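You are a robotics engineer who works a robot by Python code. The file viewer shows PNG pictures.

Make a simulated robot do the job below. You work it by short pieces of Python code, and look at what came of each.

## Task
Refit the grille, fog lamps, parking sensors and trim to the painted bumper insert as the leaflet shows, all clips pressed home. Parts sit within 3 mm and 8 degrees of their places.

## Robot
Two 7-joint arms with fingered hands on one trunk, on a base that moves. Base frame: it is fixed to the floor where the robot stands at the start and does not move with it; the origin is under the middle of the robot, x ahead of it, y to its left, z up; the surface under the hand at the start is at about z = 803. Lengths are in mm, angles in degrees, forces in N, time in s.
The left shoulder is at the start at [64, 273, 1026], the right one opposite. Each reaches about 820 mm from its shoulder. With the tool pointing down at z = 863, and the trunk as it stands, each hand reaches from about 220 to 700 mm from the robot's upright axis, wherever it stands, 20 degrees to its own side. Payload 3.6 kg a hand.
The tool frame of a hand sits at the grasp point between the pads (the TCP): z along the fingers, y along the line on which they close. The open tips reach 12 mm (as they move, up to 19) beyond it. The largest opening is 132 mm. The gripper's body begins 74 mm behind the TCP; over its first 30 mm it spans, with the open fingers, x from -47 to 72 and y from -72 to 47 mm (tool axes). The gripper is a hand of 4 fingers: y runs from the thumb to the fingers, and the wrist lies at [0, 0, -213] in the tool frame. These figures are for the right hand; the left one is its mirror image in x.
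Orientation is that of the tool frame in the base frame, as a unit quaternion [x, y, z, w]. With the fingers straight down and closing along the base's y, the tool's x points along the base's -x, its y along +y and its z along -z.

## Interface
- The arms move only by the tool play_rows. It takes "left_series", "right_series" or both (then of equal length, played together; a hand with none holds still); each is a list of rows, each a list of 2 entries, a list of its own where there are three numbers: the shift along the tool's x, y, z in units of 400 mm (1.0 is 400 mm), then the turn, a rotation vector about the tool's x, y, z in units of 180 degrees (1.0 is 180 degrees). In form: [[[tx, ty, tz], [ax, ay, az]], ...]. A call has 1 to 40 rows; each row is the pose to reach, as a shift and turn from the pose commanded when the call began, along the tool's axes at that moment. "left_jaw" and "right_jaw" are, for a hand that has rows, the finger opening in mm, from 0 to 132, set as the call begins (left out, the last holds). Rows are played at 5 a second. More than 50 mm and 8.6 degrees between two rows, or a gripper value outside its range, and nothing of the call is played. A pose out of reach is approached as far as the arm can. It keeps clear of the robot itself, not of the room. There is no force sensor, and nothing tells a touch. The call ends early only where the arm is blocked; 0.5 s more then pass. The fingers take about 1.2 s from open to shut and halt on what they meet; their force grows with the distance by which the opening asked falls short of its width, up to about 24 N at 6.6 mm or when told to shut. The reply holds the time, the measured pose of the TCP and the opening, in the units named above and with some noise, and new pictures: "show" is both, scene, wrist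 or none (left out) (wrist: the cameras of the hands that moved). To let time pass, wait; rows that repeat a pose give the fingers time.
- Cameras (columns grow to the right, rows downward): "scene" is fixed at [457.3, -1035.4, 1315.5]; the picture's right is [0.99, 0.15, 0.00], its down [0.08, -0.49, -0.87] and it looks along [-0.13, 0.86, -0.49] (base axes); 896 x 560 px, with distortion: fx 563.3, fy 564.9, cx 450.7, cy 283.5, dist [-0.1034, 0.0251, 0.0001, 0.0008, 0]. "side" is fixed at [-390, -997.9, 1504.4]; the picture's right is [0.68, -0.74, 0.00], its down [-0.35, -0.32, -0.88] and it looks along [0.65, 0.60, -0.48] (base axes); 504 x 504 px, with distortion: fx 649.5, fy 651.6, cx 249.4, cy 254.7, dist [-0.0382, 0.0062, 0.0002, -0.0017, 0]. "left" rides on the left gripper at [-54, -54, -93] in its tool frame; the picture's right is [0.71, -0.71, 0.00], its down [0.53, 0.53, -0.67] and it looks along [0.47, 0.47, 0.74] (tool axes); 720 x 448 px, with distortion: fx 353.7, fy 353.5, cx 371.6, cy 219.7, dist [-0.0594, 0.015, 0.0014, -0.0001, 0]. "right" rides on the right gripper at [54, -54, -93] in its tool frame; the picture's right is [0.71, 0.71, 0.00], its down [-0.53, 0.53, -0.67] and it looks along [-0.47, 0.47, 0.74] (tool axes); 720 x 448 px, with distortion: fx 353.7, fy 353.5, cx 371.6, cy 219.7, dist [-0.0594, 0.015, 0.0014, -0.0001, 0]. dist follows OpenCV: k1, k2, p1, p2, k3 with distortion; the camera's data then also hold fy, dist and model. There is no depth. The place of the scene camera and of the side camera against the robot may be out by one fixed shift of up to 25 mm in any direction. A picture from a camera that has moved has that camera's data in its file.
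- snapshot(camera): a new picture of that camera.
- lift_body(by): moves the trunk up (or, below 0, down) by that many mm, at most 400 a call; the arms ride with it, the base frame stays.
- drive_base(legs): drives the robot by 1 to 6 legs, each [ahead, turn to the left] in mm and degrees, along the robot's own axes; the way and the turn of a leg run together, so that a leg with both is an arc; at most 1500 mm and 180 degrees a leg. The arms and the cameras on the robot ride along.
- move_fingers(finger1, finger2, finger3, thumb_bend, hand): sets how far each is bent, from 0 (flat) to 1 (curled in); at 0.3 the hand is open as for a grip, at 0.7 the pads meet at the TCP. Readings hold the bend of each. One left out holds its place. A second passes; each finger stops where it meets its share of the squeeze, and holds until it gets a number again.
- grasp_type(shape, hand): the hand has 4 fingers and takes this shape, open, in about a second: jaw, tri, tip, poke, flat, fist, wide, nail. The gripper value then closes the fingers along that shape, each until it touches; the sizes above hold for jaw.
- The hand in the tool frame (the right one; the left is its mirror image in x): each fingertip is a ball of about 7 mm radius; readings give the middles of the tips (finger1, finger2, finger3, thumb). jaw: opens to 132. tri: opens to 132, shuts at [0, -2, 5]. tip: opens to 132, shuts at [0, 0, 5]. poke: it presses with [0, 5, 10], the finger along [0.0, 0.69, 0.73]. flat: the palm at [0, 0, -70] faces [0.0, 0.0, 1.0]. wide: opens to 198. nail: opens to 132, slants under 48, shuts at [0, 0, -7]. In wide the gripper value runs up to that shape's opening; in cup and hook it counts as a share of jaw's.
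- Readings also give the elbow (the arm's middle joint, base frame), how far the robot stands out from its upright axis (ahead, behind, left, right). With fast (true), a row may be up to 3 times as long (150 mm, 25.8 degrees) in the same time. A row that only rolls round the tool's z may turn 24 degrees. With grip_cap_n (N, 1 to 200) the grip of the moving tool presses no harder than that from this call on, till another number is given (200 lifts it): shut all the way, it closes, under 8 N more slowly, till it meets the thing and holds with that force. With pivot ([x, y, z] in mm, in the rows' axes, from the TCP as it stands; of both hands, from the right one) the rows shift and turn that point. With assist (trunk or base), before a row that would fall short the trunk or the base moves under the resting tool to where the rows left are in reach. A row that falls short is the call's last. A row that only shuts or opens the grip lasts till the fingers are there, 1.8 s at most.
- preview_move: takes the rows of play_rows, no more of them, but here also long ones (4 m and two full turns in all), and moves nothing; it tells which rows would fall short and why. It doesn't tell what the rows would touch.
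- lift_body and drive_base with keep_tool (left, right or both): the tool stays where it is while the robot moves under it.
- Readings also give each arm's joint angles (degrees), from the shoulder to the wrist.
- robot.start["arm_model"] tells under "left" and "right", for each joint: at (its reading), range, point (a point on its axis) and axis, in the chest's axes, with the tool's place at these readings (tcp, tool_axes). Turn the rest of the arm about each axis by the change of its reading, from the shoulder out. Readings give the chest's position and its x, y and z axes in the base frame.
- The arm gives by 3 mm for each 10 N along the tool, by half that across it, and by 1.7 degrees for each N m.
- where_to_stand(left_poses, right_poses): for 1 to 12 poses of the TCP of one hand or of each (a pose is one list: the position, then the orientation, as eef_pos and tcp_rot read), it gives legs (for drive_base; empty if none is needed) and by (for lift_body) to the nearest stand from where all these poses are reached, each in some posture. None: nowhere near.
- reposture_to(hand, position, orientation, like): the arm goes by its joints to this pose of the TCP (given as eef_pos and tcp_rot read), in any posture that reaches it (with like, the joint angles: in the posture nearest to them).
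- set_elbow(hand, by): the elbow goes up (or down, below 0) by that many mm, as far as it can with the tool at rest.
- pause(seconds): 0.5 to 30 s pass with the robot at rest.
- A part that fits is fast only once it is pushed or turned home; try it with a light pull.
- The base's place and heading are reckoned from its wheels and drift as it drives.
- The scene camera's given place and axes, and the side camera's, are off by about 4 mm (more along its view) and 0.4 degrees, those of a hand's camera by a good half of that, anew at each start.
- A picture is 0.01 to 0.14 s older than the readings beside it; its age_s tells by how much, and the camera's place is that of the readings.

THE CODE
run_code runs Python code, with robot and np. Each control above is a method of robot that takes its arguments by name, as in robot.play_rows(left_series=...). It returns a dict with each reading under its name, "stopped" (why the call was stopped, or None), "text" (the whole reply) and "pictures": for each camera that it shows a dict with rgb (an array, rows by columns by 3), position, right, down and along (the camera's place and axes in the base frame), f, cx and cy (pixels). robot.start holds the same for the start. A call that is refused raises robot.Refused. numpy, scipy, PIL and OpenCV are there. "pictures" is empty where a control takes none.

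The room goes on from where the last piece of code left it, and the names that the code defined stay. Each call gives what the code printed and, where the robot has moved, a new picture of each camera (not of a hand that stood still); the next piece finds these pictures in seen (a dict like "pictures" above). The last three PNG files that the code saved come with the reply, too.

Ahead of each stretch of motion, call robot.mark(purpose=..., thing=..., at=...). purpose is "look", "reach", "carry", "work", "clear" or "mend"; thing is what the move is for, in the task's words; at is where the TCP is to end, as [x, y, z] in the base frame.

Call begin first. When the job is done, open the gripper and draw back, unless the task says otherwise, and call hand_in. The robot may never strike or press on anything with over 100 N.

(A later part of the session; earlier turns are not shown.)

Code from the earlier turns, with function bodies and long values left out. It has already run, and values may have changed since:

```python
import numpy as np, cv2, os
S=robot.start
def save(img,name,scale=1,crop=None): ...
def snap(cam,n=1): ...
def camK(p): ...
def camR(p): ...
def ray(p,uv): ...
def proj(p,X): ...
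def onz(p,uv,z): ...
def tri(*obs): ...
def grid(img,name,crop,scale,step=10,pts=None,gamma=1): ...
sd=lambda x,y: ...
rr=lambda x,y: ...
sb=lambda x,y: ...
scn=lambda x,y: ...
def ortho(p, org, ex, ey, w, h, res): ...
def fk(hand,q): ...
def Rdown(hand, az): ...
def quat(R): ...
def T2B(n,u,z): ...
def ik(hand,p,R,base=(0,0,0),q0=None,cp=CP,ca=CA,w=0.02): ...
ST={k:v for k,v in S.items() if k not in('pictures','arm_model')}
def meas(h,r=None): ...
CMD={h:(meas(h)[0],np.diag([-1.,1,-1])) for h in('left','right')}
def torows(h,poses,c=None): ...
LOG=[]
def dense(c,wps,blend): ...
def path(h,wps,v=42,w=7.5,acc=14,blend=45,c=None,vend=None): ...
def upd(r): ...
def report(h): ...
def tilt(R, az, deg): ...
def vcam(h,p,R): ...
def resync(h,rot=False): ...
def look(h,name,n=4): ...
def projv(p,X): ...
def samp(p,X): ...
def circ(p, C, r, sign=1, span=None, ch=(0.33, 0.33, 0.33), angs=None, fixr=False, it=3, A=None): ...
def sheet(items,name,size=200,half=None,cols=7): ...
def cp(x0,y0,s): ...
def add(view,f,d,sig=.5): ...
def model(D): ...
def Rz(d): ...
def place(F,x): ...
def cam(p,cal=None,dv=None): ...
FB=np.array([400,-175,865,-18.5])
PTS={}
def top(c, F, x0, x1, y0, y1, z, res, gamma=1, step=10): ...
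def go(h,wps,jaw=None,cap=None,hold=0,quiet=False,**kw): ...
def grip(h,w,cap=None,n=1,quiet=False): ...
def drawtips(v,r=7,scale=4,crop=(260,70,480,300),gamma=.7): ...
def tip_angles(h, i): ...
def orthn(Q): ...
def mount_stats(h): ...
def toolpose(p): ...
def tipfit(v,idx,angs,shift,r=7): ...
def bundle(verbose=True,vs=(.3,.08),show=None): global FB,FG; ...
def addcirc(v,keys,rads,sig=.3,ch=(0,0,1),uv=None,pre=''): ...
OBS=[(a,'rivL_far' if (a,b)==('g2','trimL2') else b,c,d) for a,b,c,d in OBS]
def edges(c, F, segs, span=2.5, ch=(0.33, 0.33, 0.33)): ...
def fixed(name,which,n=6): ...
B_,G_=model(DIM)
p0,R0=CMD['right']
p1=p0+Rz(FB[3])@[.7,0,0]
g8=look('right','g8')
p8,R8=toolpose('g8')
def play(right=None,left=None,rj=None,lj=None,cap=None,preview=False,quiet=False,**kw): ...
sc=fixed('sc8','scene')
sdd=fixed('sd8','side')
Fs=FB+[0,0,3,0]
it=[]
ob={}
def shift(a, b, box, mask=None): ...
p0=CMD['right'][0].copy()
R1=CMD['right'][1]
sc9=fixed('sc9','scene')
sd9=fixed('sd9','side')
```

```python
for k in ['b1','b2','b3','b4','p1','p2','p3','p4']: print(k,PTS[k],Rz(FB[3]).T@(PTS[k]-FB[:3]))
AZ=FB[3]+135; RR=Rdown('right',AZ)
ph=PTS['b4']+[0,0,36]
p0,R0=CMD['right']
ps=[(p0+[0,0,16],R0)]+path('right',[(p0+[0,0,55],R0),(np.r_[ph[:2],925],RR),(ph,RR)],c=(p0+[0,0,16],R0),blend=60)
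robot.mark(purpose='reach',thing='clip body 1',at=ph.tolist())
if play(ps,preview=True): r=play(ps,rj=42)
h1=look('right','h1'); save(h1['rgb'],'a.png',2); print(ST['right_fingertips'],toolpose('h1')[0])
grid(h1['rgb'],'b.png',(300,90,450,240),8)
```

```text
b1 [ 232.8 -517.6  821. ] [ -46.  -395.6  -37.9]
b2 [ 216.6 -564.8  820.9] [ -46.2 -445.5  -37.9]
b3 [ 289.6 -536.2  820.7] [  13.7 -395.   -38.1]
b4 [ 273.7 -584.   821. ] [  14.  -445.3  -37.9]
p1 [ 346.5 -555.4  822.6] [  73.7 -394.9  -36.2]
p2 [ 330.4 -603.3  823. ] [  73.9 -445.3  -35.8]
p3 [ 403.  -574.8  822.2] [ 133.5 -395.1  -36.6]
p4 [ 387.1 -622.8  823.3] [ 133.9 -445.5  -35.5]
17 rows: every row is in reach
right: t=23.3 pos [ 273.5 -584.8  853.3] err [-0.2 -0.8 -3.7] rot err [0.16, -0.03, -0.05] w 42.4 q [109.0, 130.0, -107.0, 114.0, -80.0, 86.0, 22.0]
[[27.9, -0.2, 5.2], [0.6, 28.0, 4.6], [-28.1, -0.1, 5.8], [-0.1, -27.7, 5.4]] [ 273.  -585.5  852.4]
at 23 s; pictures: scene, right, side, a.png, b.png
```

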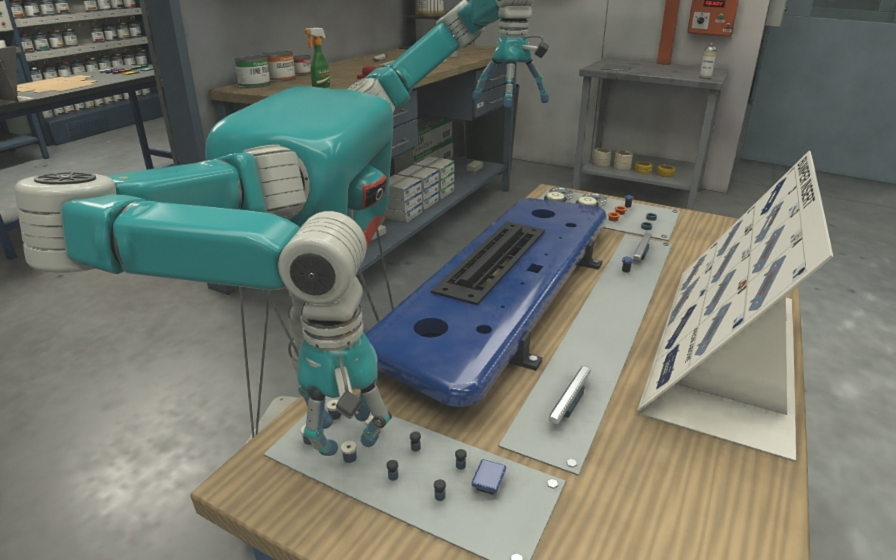

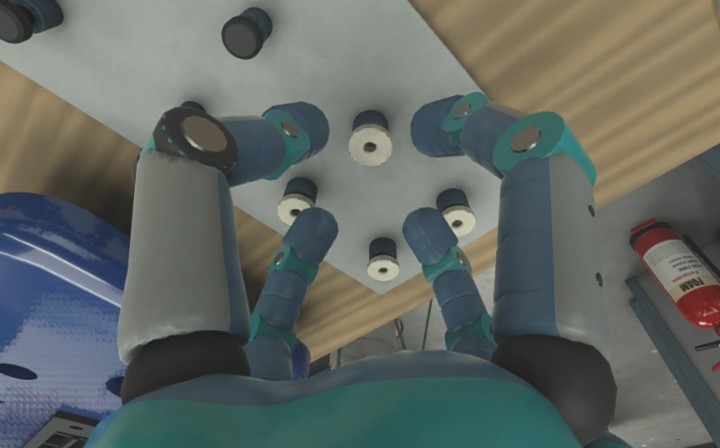

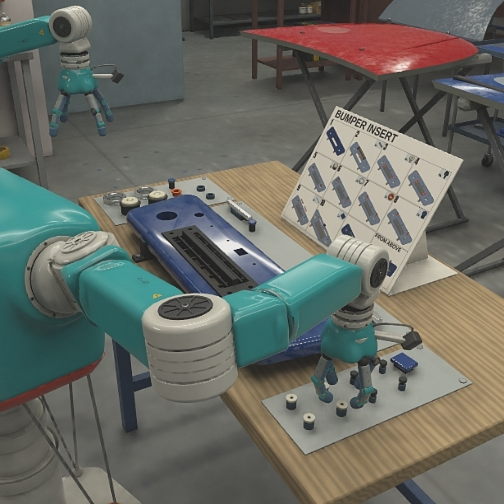

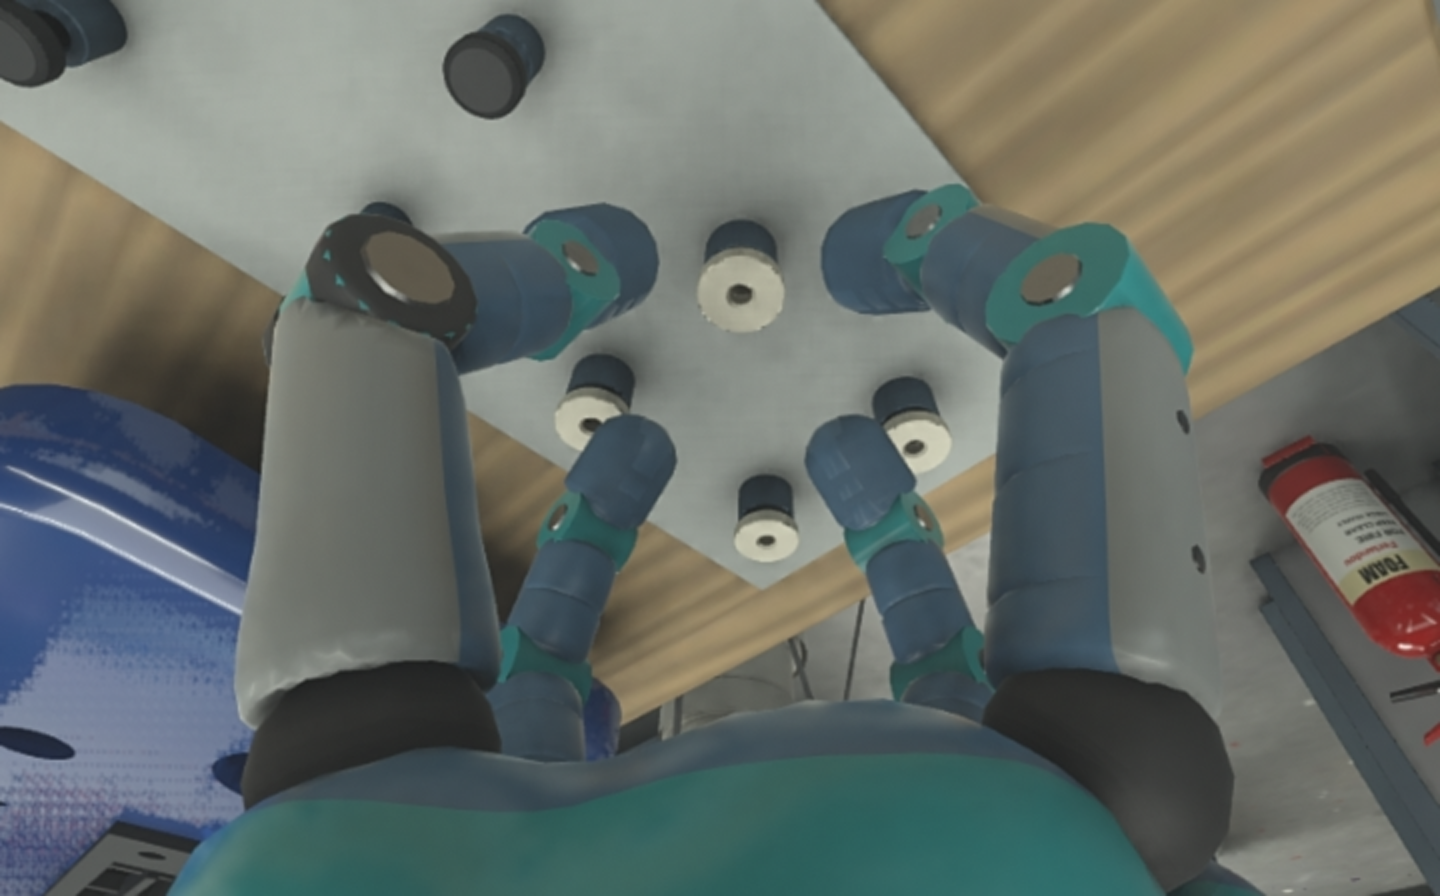

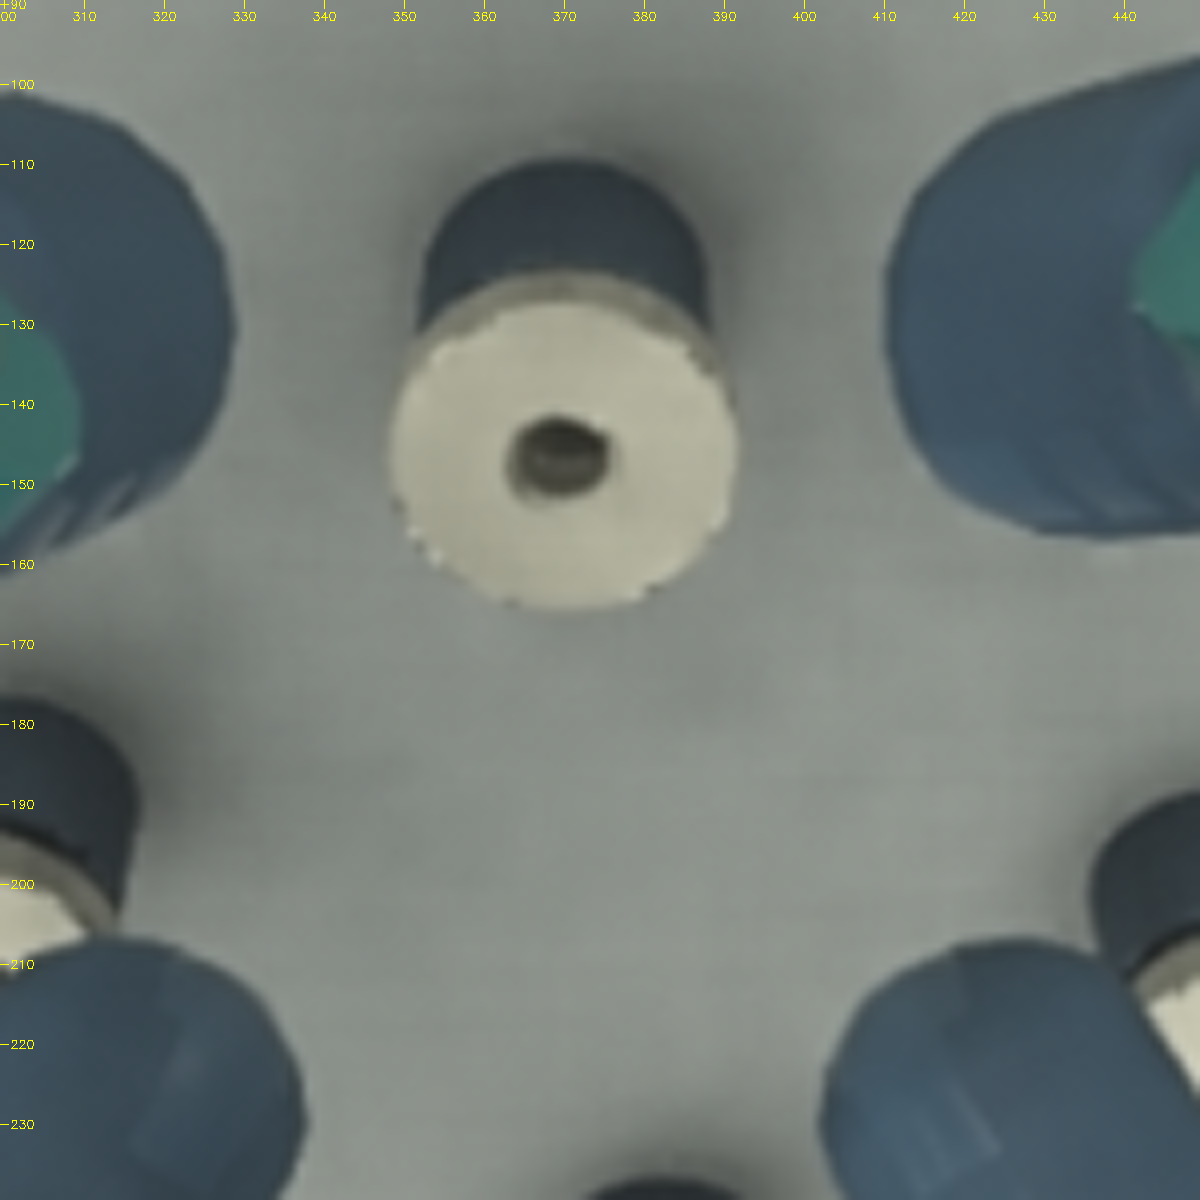

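```python
def sync(h,v):
    p=(toolpose(v)[0]+meas(h)[0])/2; CMD[h]=(p,CMD[h][1]); return p
sync('right','h1')
OBS=[o for o in OBS if o[1] not in('b1','b2','b3','b4')]
it=[]
for v in('sc0','sd0','h1'):
    c=cam(v)
    for k in('b1','b2','b3','b4'):
        ang=None
        if v=='h1' and k in('b2','b3'):
            # skip the part hidden by a finger
            a=np.arange(0,360,6.);uv=projv(c,PTS[k]+9*np.c_[np.cos(np.radians(a)),np.sin(np.radians(a)),0*a]);px=c['rgb'][uv[:,1].astype(int),uv[:,0].astype(int)].astype(int)
            ang=a[px[:,2]-px[:,0]<12]
        C,r_=circ(c,PTS[k],9,sign=-1,ch=(1,.3,-.5),span=2.5,angs=ang);OBS.append((v,k,projv(c,C)[0],.35));it.append((c,C,r_,f'{v} {k} {r_:.1f}'))
sheet(it,'a.png',cols=4,size=240)
add('h1',rr,dict(sensR=(34,742)),.8)
bundle(show=['h1','sc0','sd0'])
for k in ['b1','b2','b3','b4','p1','p2','p3','p4']: print(k,PTS[k],Rz(FB[3]).T@(PTS[k]-FB[:3]))
c=cam('h1')
for k in ['b1','b2','b3','b4']: print(k,onz(c,[o[2] for o in OBS if o[:2]==('h1',k)][0],PTS[k][2]))
grid(h1['rgb'],'b.png',(200,0,300,70),12)
```

```text
h1 rms 0.21 [] [-0.11, 0.18, -0.19, -0.06, -0.07, 0.0]
sc0 rms 0.25 [] 
sd0 rms 0.25 [] 
FB [403.39, -157.96, 858.69, -18.79] [0.49, 0.67, 0.65, 0.08]
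FG [601.52, -225.29, 814.23, -18.8] [0.5, 0.67, 0.78, 0.09]
{'fog': 235.4, 'sa': 73.8, 'sb': 205.3, 'ta': 74.0, 't1': 58.0, 't2': 138.2, 'ra': 22.1, 'rb': 138.2, 'oa': 32.7, 'ob': 120.7, 'wa': 73.9, 'wh': 10.3, 'wb': 14.1, 'ga': 39.8, 'gb': 151.8, 'bw': 5.3, 'bl': 118.2, 'bh': 12.0, 'fa': 5.8}
scene [4.56, 9.98, 12.14, 0.05, 0.12, -0.0] [1.51, 1.1, 1.18, 0.07, 0.1, 0.08]
side [-0.13, 8.08, 9.15, -0.01, 0.13, -0.28] [2.3, 2.12, 2.17, 0.09, 0.1, 0.12]
right [0.6, 2.38, 0.68, -0.17, 0.09, 0.06] [0.31, 0.33, 0.7, 0.08, 0.08, 0.08]
left [-1.23, -0.33, 1.8, -0.06, -0.03, 0.07] [0.9, 0.86, 1.31, 0.2, 0.24, 0.23]
b1 [ 232.1 -517.8  820.6] [ -46.3 -395.8  -38.1]
b2 [ 216.  -565.1  820.6] [ -46.2 -445.8  -38.1]
b3 [ 288.9 -537.2  820.7] [  13.8 -395.9  -38. ]
b4 [ 272.8 -584.7  820.8] [  13.8 -446.1  -37.9]
p1 [ 346.  -556.1  822.3] [  73.9 -395.4  -36.4]
p2 [ 329.9 -604.   822.7] [  74.1 -445.9  -36. ]
p3 [ 402.5 -575.6  821.9] [ 133.7 -395.6  -36.7]
p4 [ 386.6 -623.5  823.1] [ 134.1 -446.2  -35.6]
b1 [ 232.1 -518.5  820.6]
b2 [ 216.1 -565.7  820.6]
b3 [ 288.7 -537.8  820.7]
b4 [ 272.6 -585.1  820.8]
at 23 s; pictures: a.png, b.png
```

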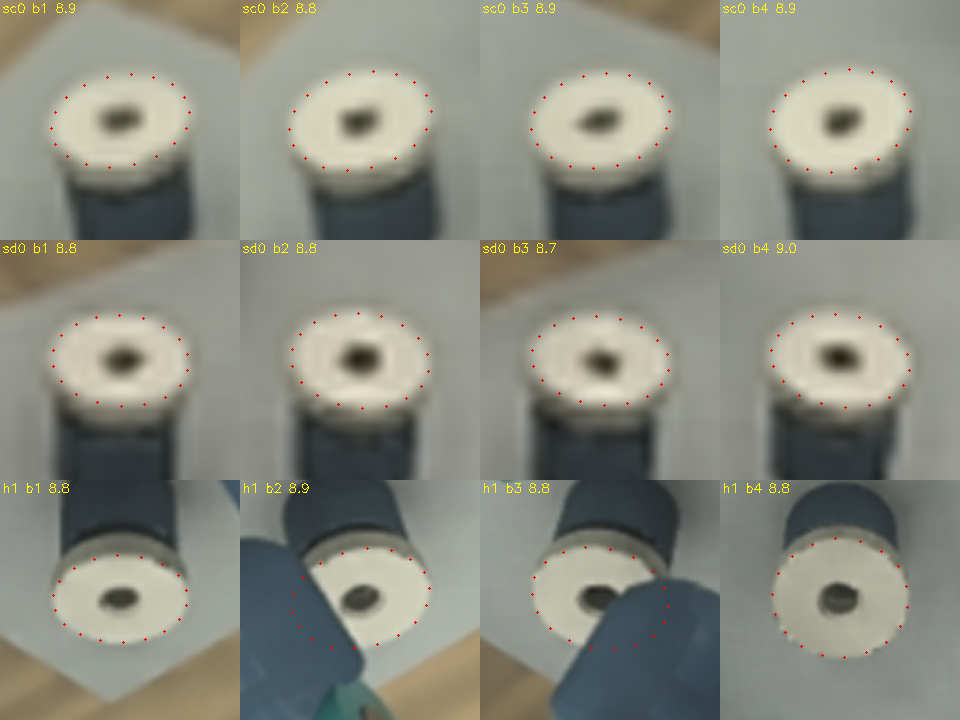

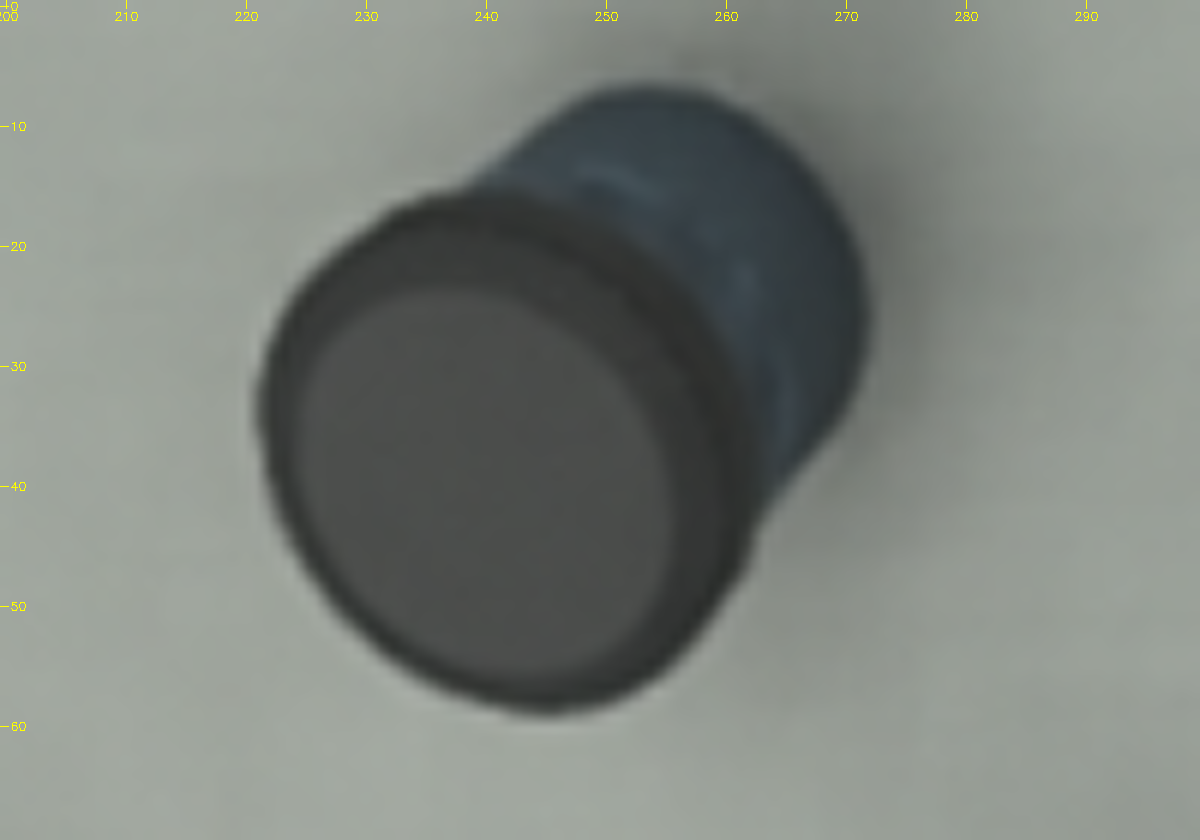

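```python
def down(h,p,R=None,jaw=None,**kw):
    R=CMD[h][1] if R is None else R; c=CMD[h][0]; dz=c[2]-p[2]
    kw.setdefault('v',18);kw.setdefault('acc',8)
    return go(h,[(np.r_[p[:2],c[2]-.35*dz],R),(np.array(p,float),R)],jaw=jaw,blend=abs(dz)*.3,**kw)
def flange(v,X,r=9,sign=-1,ch=(1,.3,-.5),span=2.2,fixr=False,mask=True,pad=1.2):
    c=cam(v);X=np.array(X,float)
    for it_ in range(2):
        a=np.arange(0,360,4.)
        if mask:
            uv=projv(c,X+(r+pad)*np.c_[np.cos(np.radians(a)),np.sin(np.radians(a)),0*a]);px=c['rgb'][uv[:,1].round().astype(int),uv[:,0].round().astype(int)].astype(int)
        X,r_=circ(c,X,r,sign=sign,ch=ch,span=span,angs=a,fixr=fixr)
    return X,r_
X=np.array([272.6,-585.1,820.7]);pg=X+[0,0,4.6]
robot.mark(purpose='reach',thing='clip body 1',at=pg.tolist())
down('right',pg,jaw=34)
h2=look('right','h2'); p=(toolpose('h2')[0]+meas('right')[0])/2
C,r_=flange('h2',X); print('tcp',p,'flange',C,round(r_,2),'flange - tcp',C-toolpose('h2')[0],ST['right_fingertips'])
print(tri((cam('h1'),projv(cam('h1'),flange('h1',X)[0])[0]),(cam('h2'),projv(cam('h2'),C)[0])))
grid(h2['rgb'],'b.png',(280,110,460,270),6,pts=projv(cam('h2'),circ.pts) if False else None)
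```

```text
right: t=24.5 pos [ 272.7 -585.5  826.9] err [ 0.1 -0.4  1.6] rot err [0.16, -0.03, -0.05] w 34.0 q [110.0, 130.0, -113.0, 114.0, -82.0, 81.0, 22.0]
tcp [ 272.9 -584.9  826.4] flange [ 272.9 -583.3  820.7] 8.9 flange - tcp [-0.3  0.9 -5.3] [[22.0, 0.5, 5.8], [-0.7, 21.9, 5.0], [-21.6, 0.3, 4.9], [0.1, -22.9, 5.3]]
(array([ 275.5, -589.9,  830. ]), [array([-1.2, -0. ]), array([1.5, 0.1])])
at 25 s; pictures: scene, right, side, b.png
```

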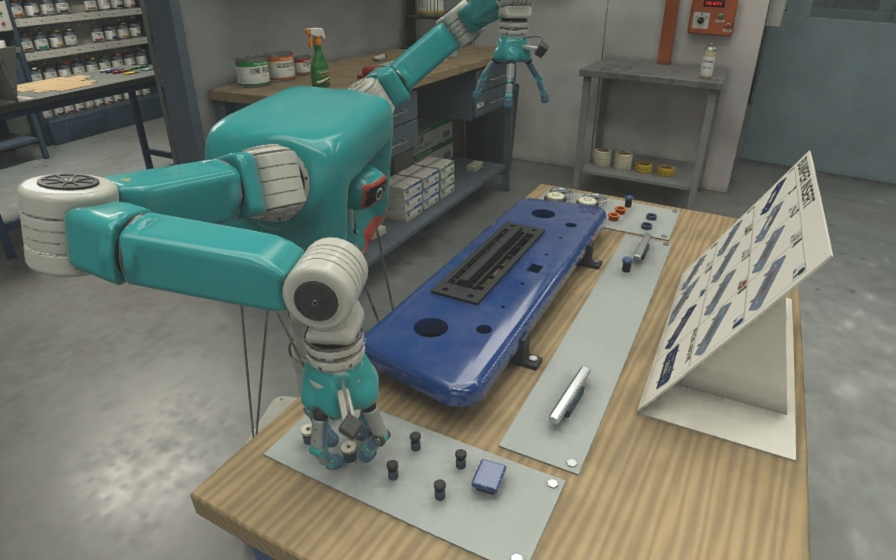

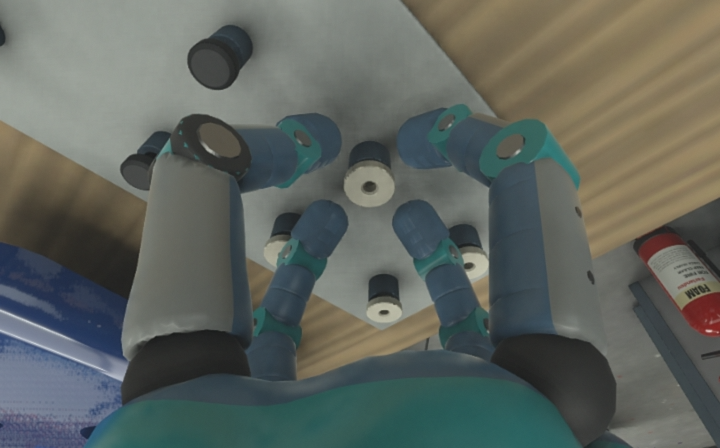

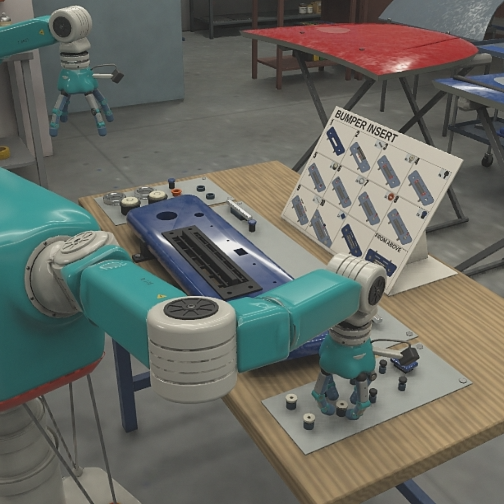

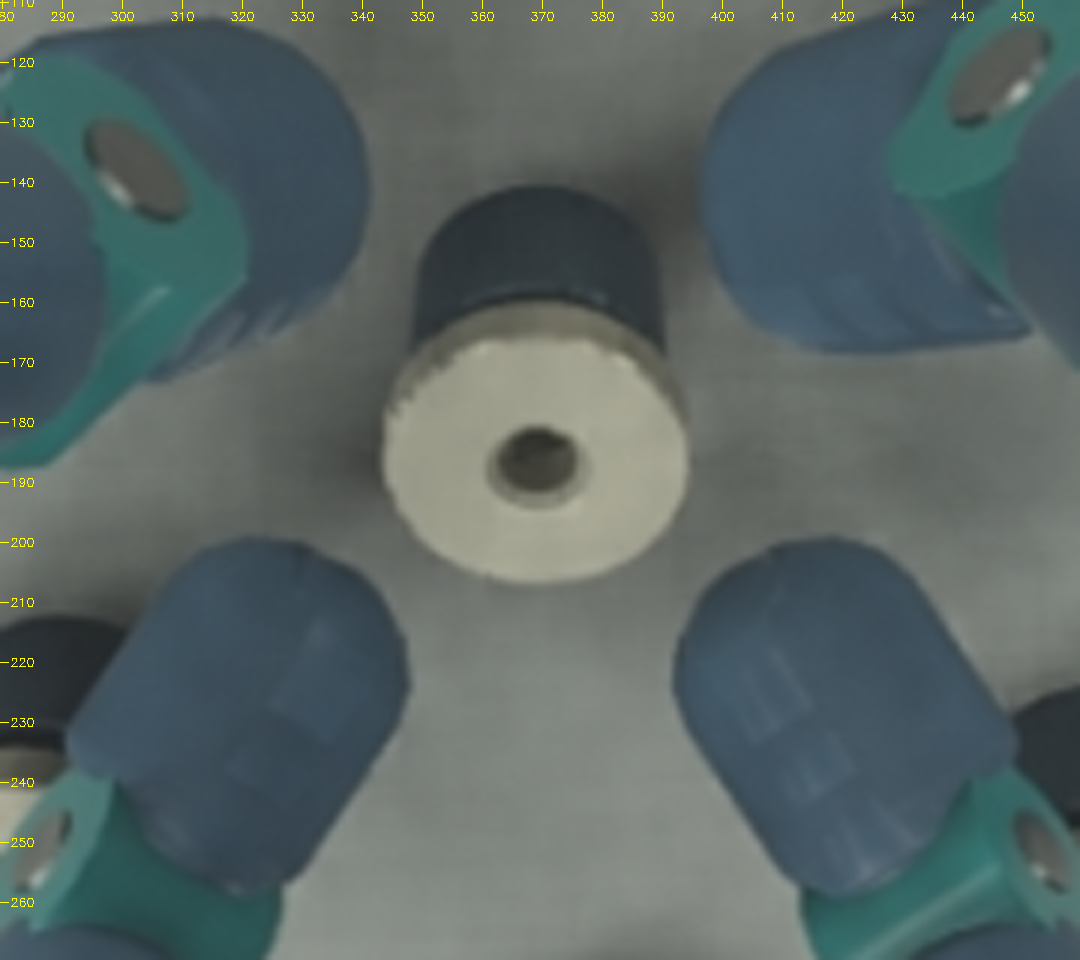

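```python
grip('right',0,cap=8)
h3=look('right','h3'); print(ST['right_fingertips'])
C3,r_=flange('h3',X); print(C3-toolpose('h3')[0],r_)
grid(h3['rgb'],'b.png',(280,110,460,270),6)
```

```text
right: t=26.2 pos [ 272.8 -585.5  827.1] err [ 0.2 -0.4  1.8] rot err [0.16, -0.03, -0.05] w 15.1 q [110.0, 130.0, -113.0, 114.0, -82.0, 81.0, 22.0]
[[12.9, -0.6, 4.9], [-0.4, 12.5, 3.5], [-14.3, 0.5, 4.6], [-0.1, -13.2, 5.4]]
[-0.5  1.4 -5.4] 8.901308256906837
at 26 s; pictures: scene, right, side, b.png
```

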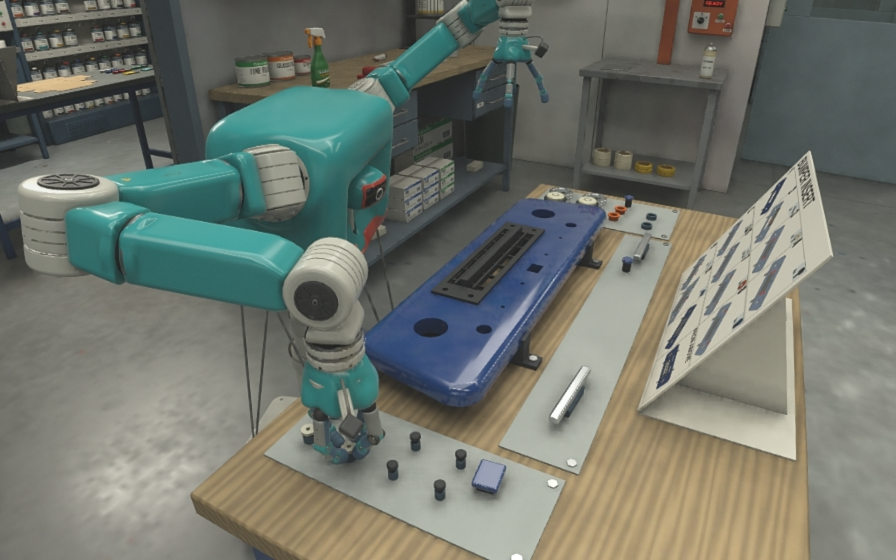

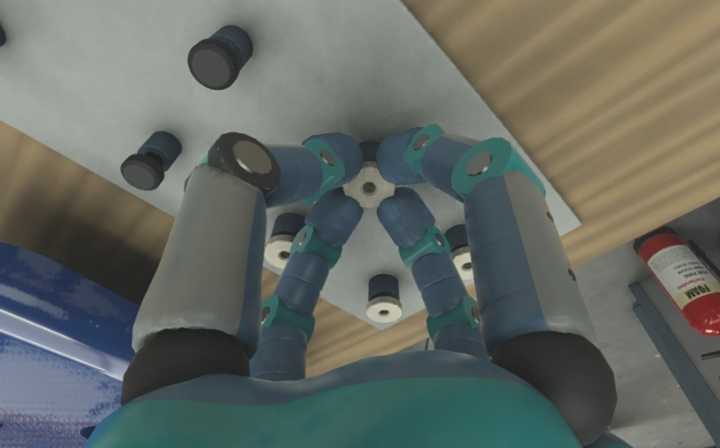

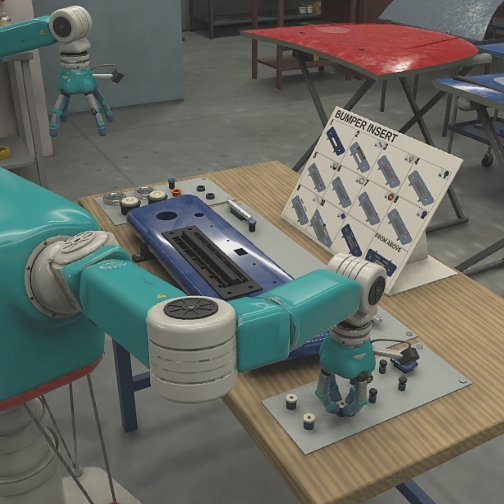

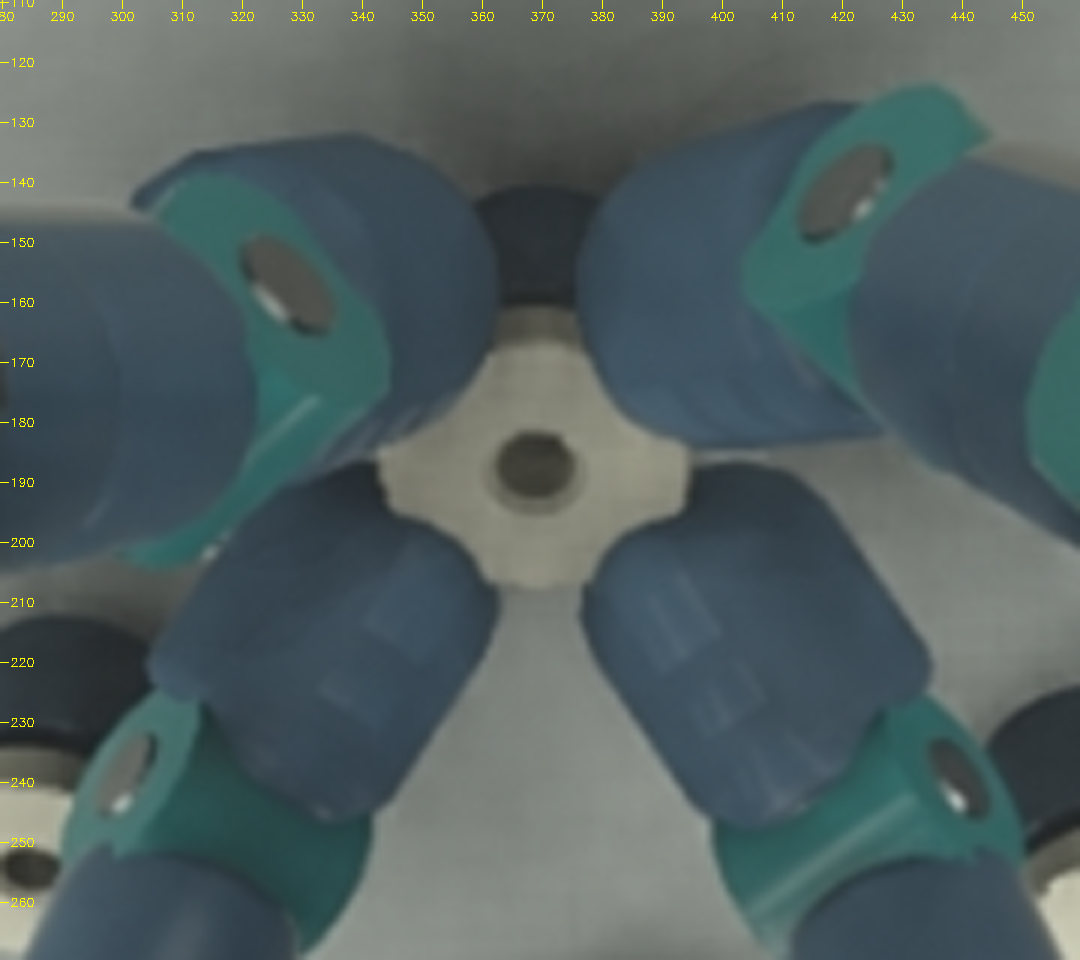

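```python
p0,R0=CMD['right']
robot.mark(purpose='carry',thing='clip body 1',at=(p0+[0,0,40]).tolist())
r=play([(p0+[0,0,dz],R0) for dz in (3,9,17,27,36,40)])
h4=look('right','h4'); print(ST['right_fingertips'],toolpose('h4')[0])
print(shift(h3,h4,(355,174,383,198)))
sc=fixed('sch4','scene');sdd=fixed('sdh4','side')
save(np.hstack([grid(h4['rgb'],'b.png',(320,110,420,230),6),grid(sc['rgb'],'b.png',(320,405,380,477),10),grid(sdd['rgb'],'b.png',(320,368,365,428),12)]),'b.png')
```

```text
right: t=27.7 pos [ 271.8 -586.6  865.4] err [-0.8 -1.5  0.1] rot err [0.16, -0.03, -0.05] w 15.1 q [110.0, 130.0, -106.0, 113.0, -79.0, 89.0, 22.0]
[[12.9, -0.6, 4.9], [-0.4, 12.5, 3.5], [-14.3, 0.5, 4.6], [-0.1, -13.2, 5.4]] [ 272.8 -586.7  865.8]
([-0.05, -0.04], 0.987)
at 28 s; pictures: scene, right, side, b.png
```

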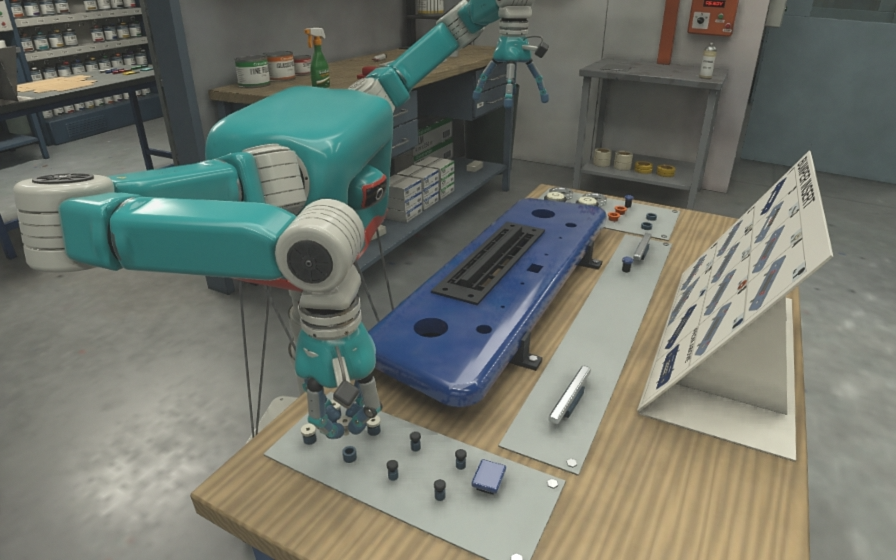

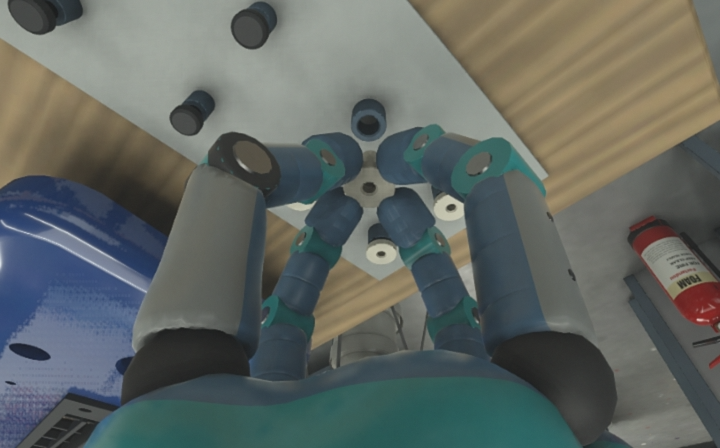

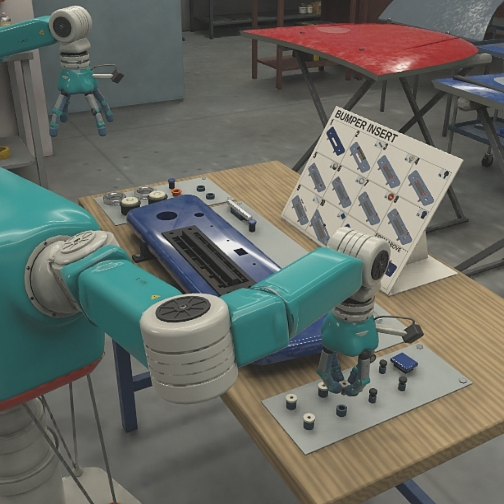

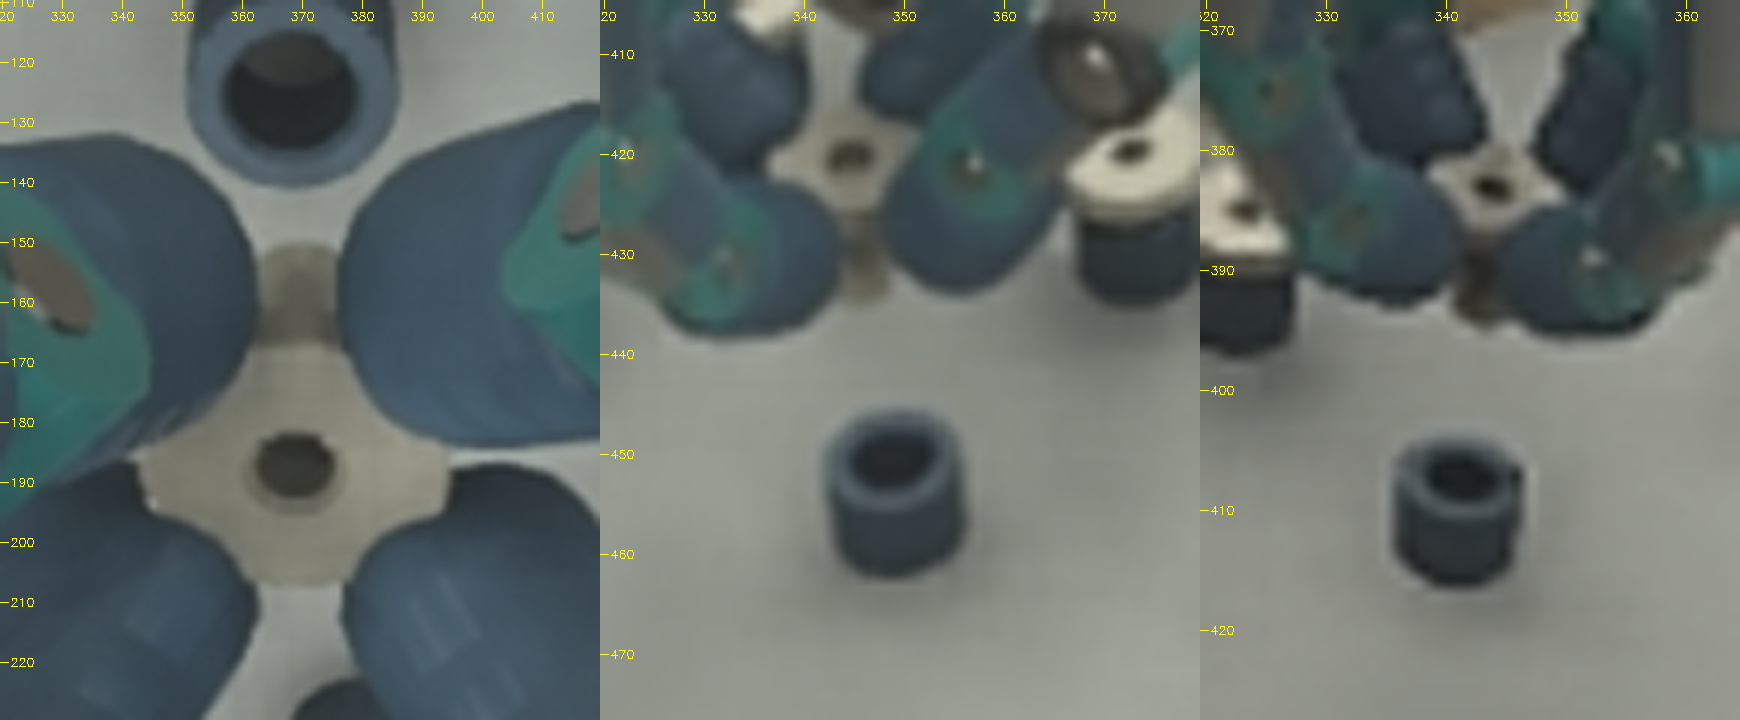

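```python
def incam(v,X): c=cam(v); return camR(c).T@(np.array(X)-c['position'])
def fromcam(c,x): return c['position']+camR(c)@x
HELD=incam('h3',C3); print(HELD)
sync('right','h4')
H=place(FB,(22,-138.2,4.4)); ph=H+[.5,-1.4,44]
ps=path('right',[(np.r_[CMD['right'][0][:2],915],RR),(np.r_[ph[:2],915],RR),(ph,RR)],blend=45)
robot.mark(purpose='carry',thing='clip body 1',at=ph.tolist())
if play(ps,preview=True): r=play(ps)
h5=look('right','h5'); save(h5['rgb'],'a.png',2); print(toolpose('h5')[0],shift(h3,h5,(355,174,383,198)))
grid(h5['rgb'],'b.png',(320,90,420,200),9,gamma=.7)
```

```text
[ -0.9 -11.1 124.5]
12 rows: every row is in reach
right: t=30.5 pos [ 380.3 -296.6  909.5] err [0.1 0.7 2.4] rot err [0.16, -0.03, -0.05] w 15.1 q [115.0, 87.0, -93.0, 125.0, -67.0, 83.0, 77.0]
[ 380.5 -295.7  909.2] ([0.42, -0.43], 0.861)
at 31 s; pictures: scene, right, side, a.png, b.png
```

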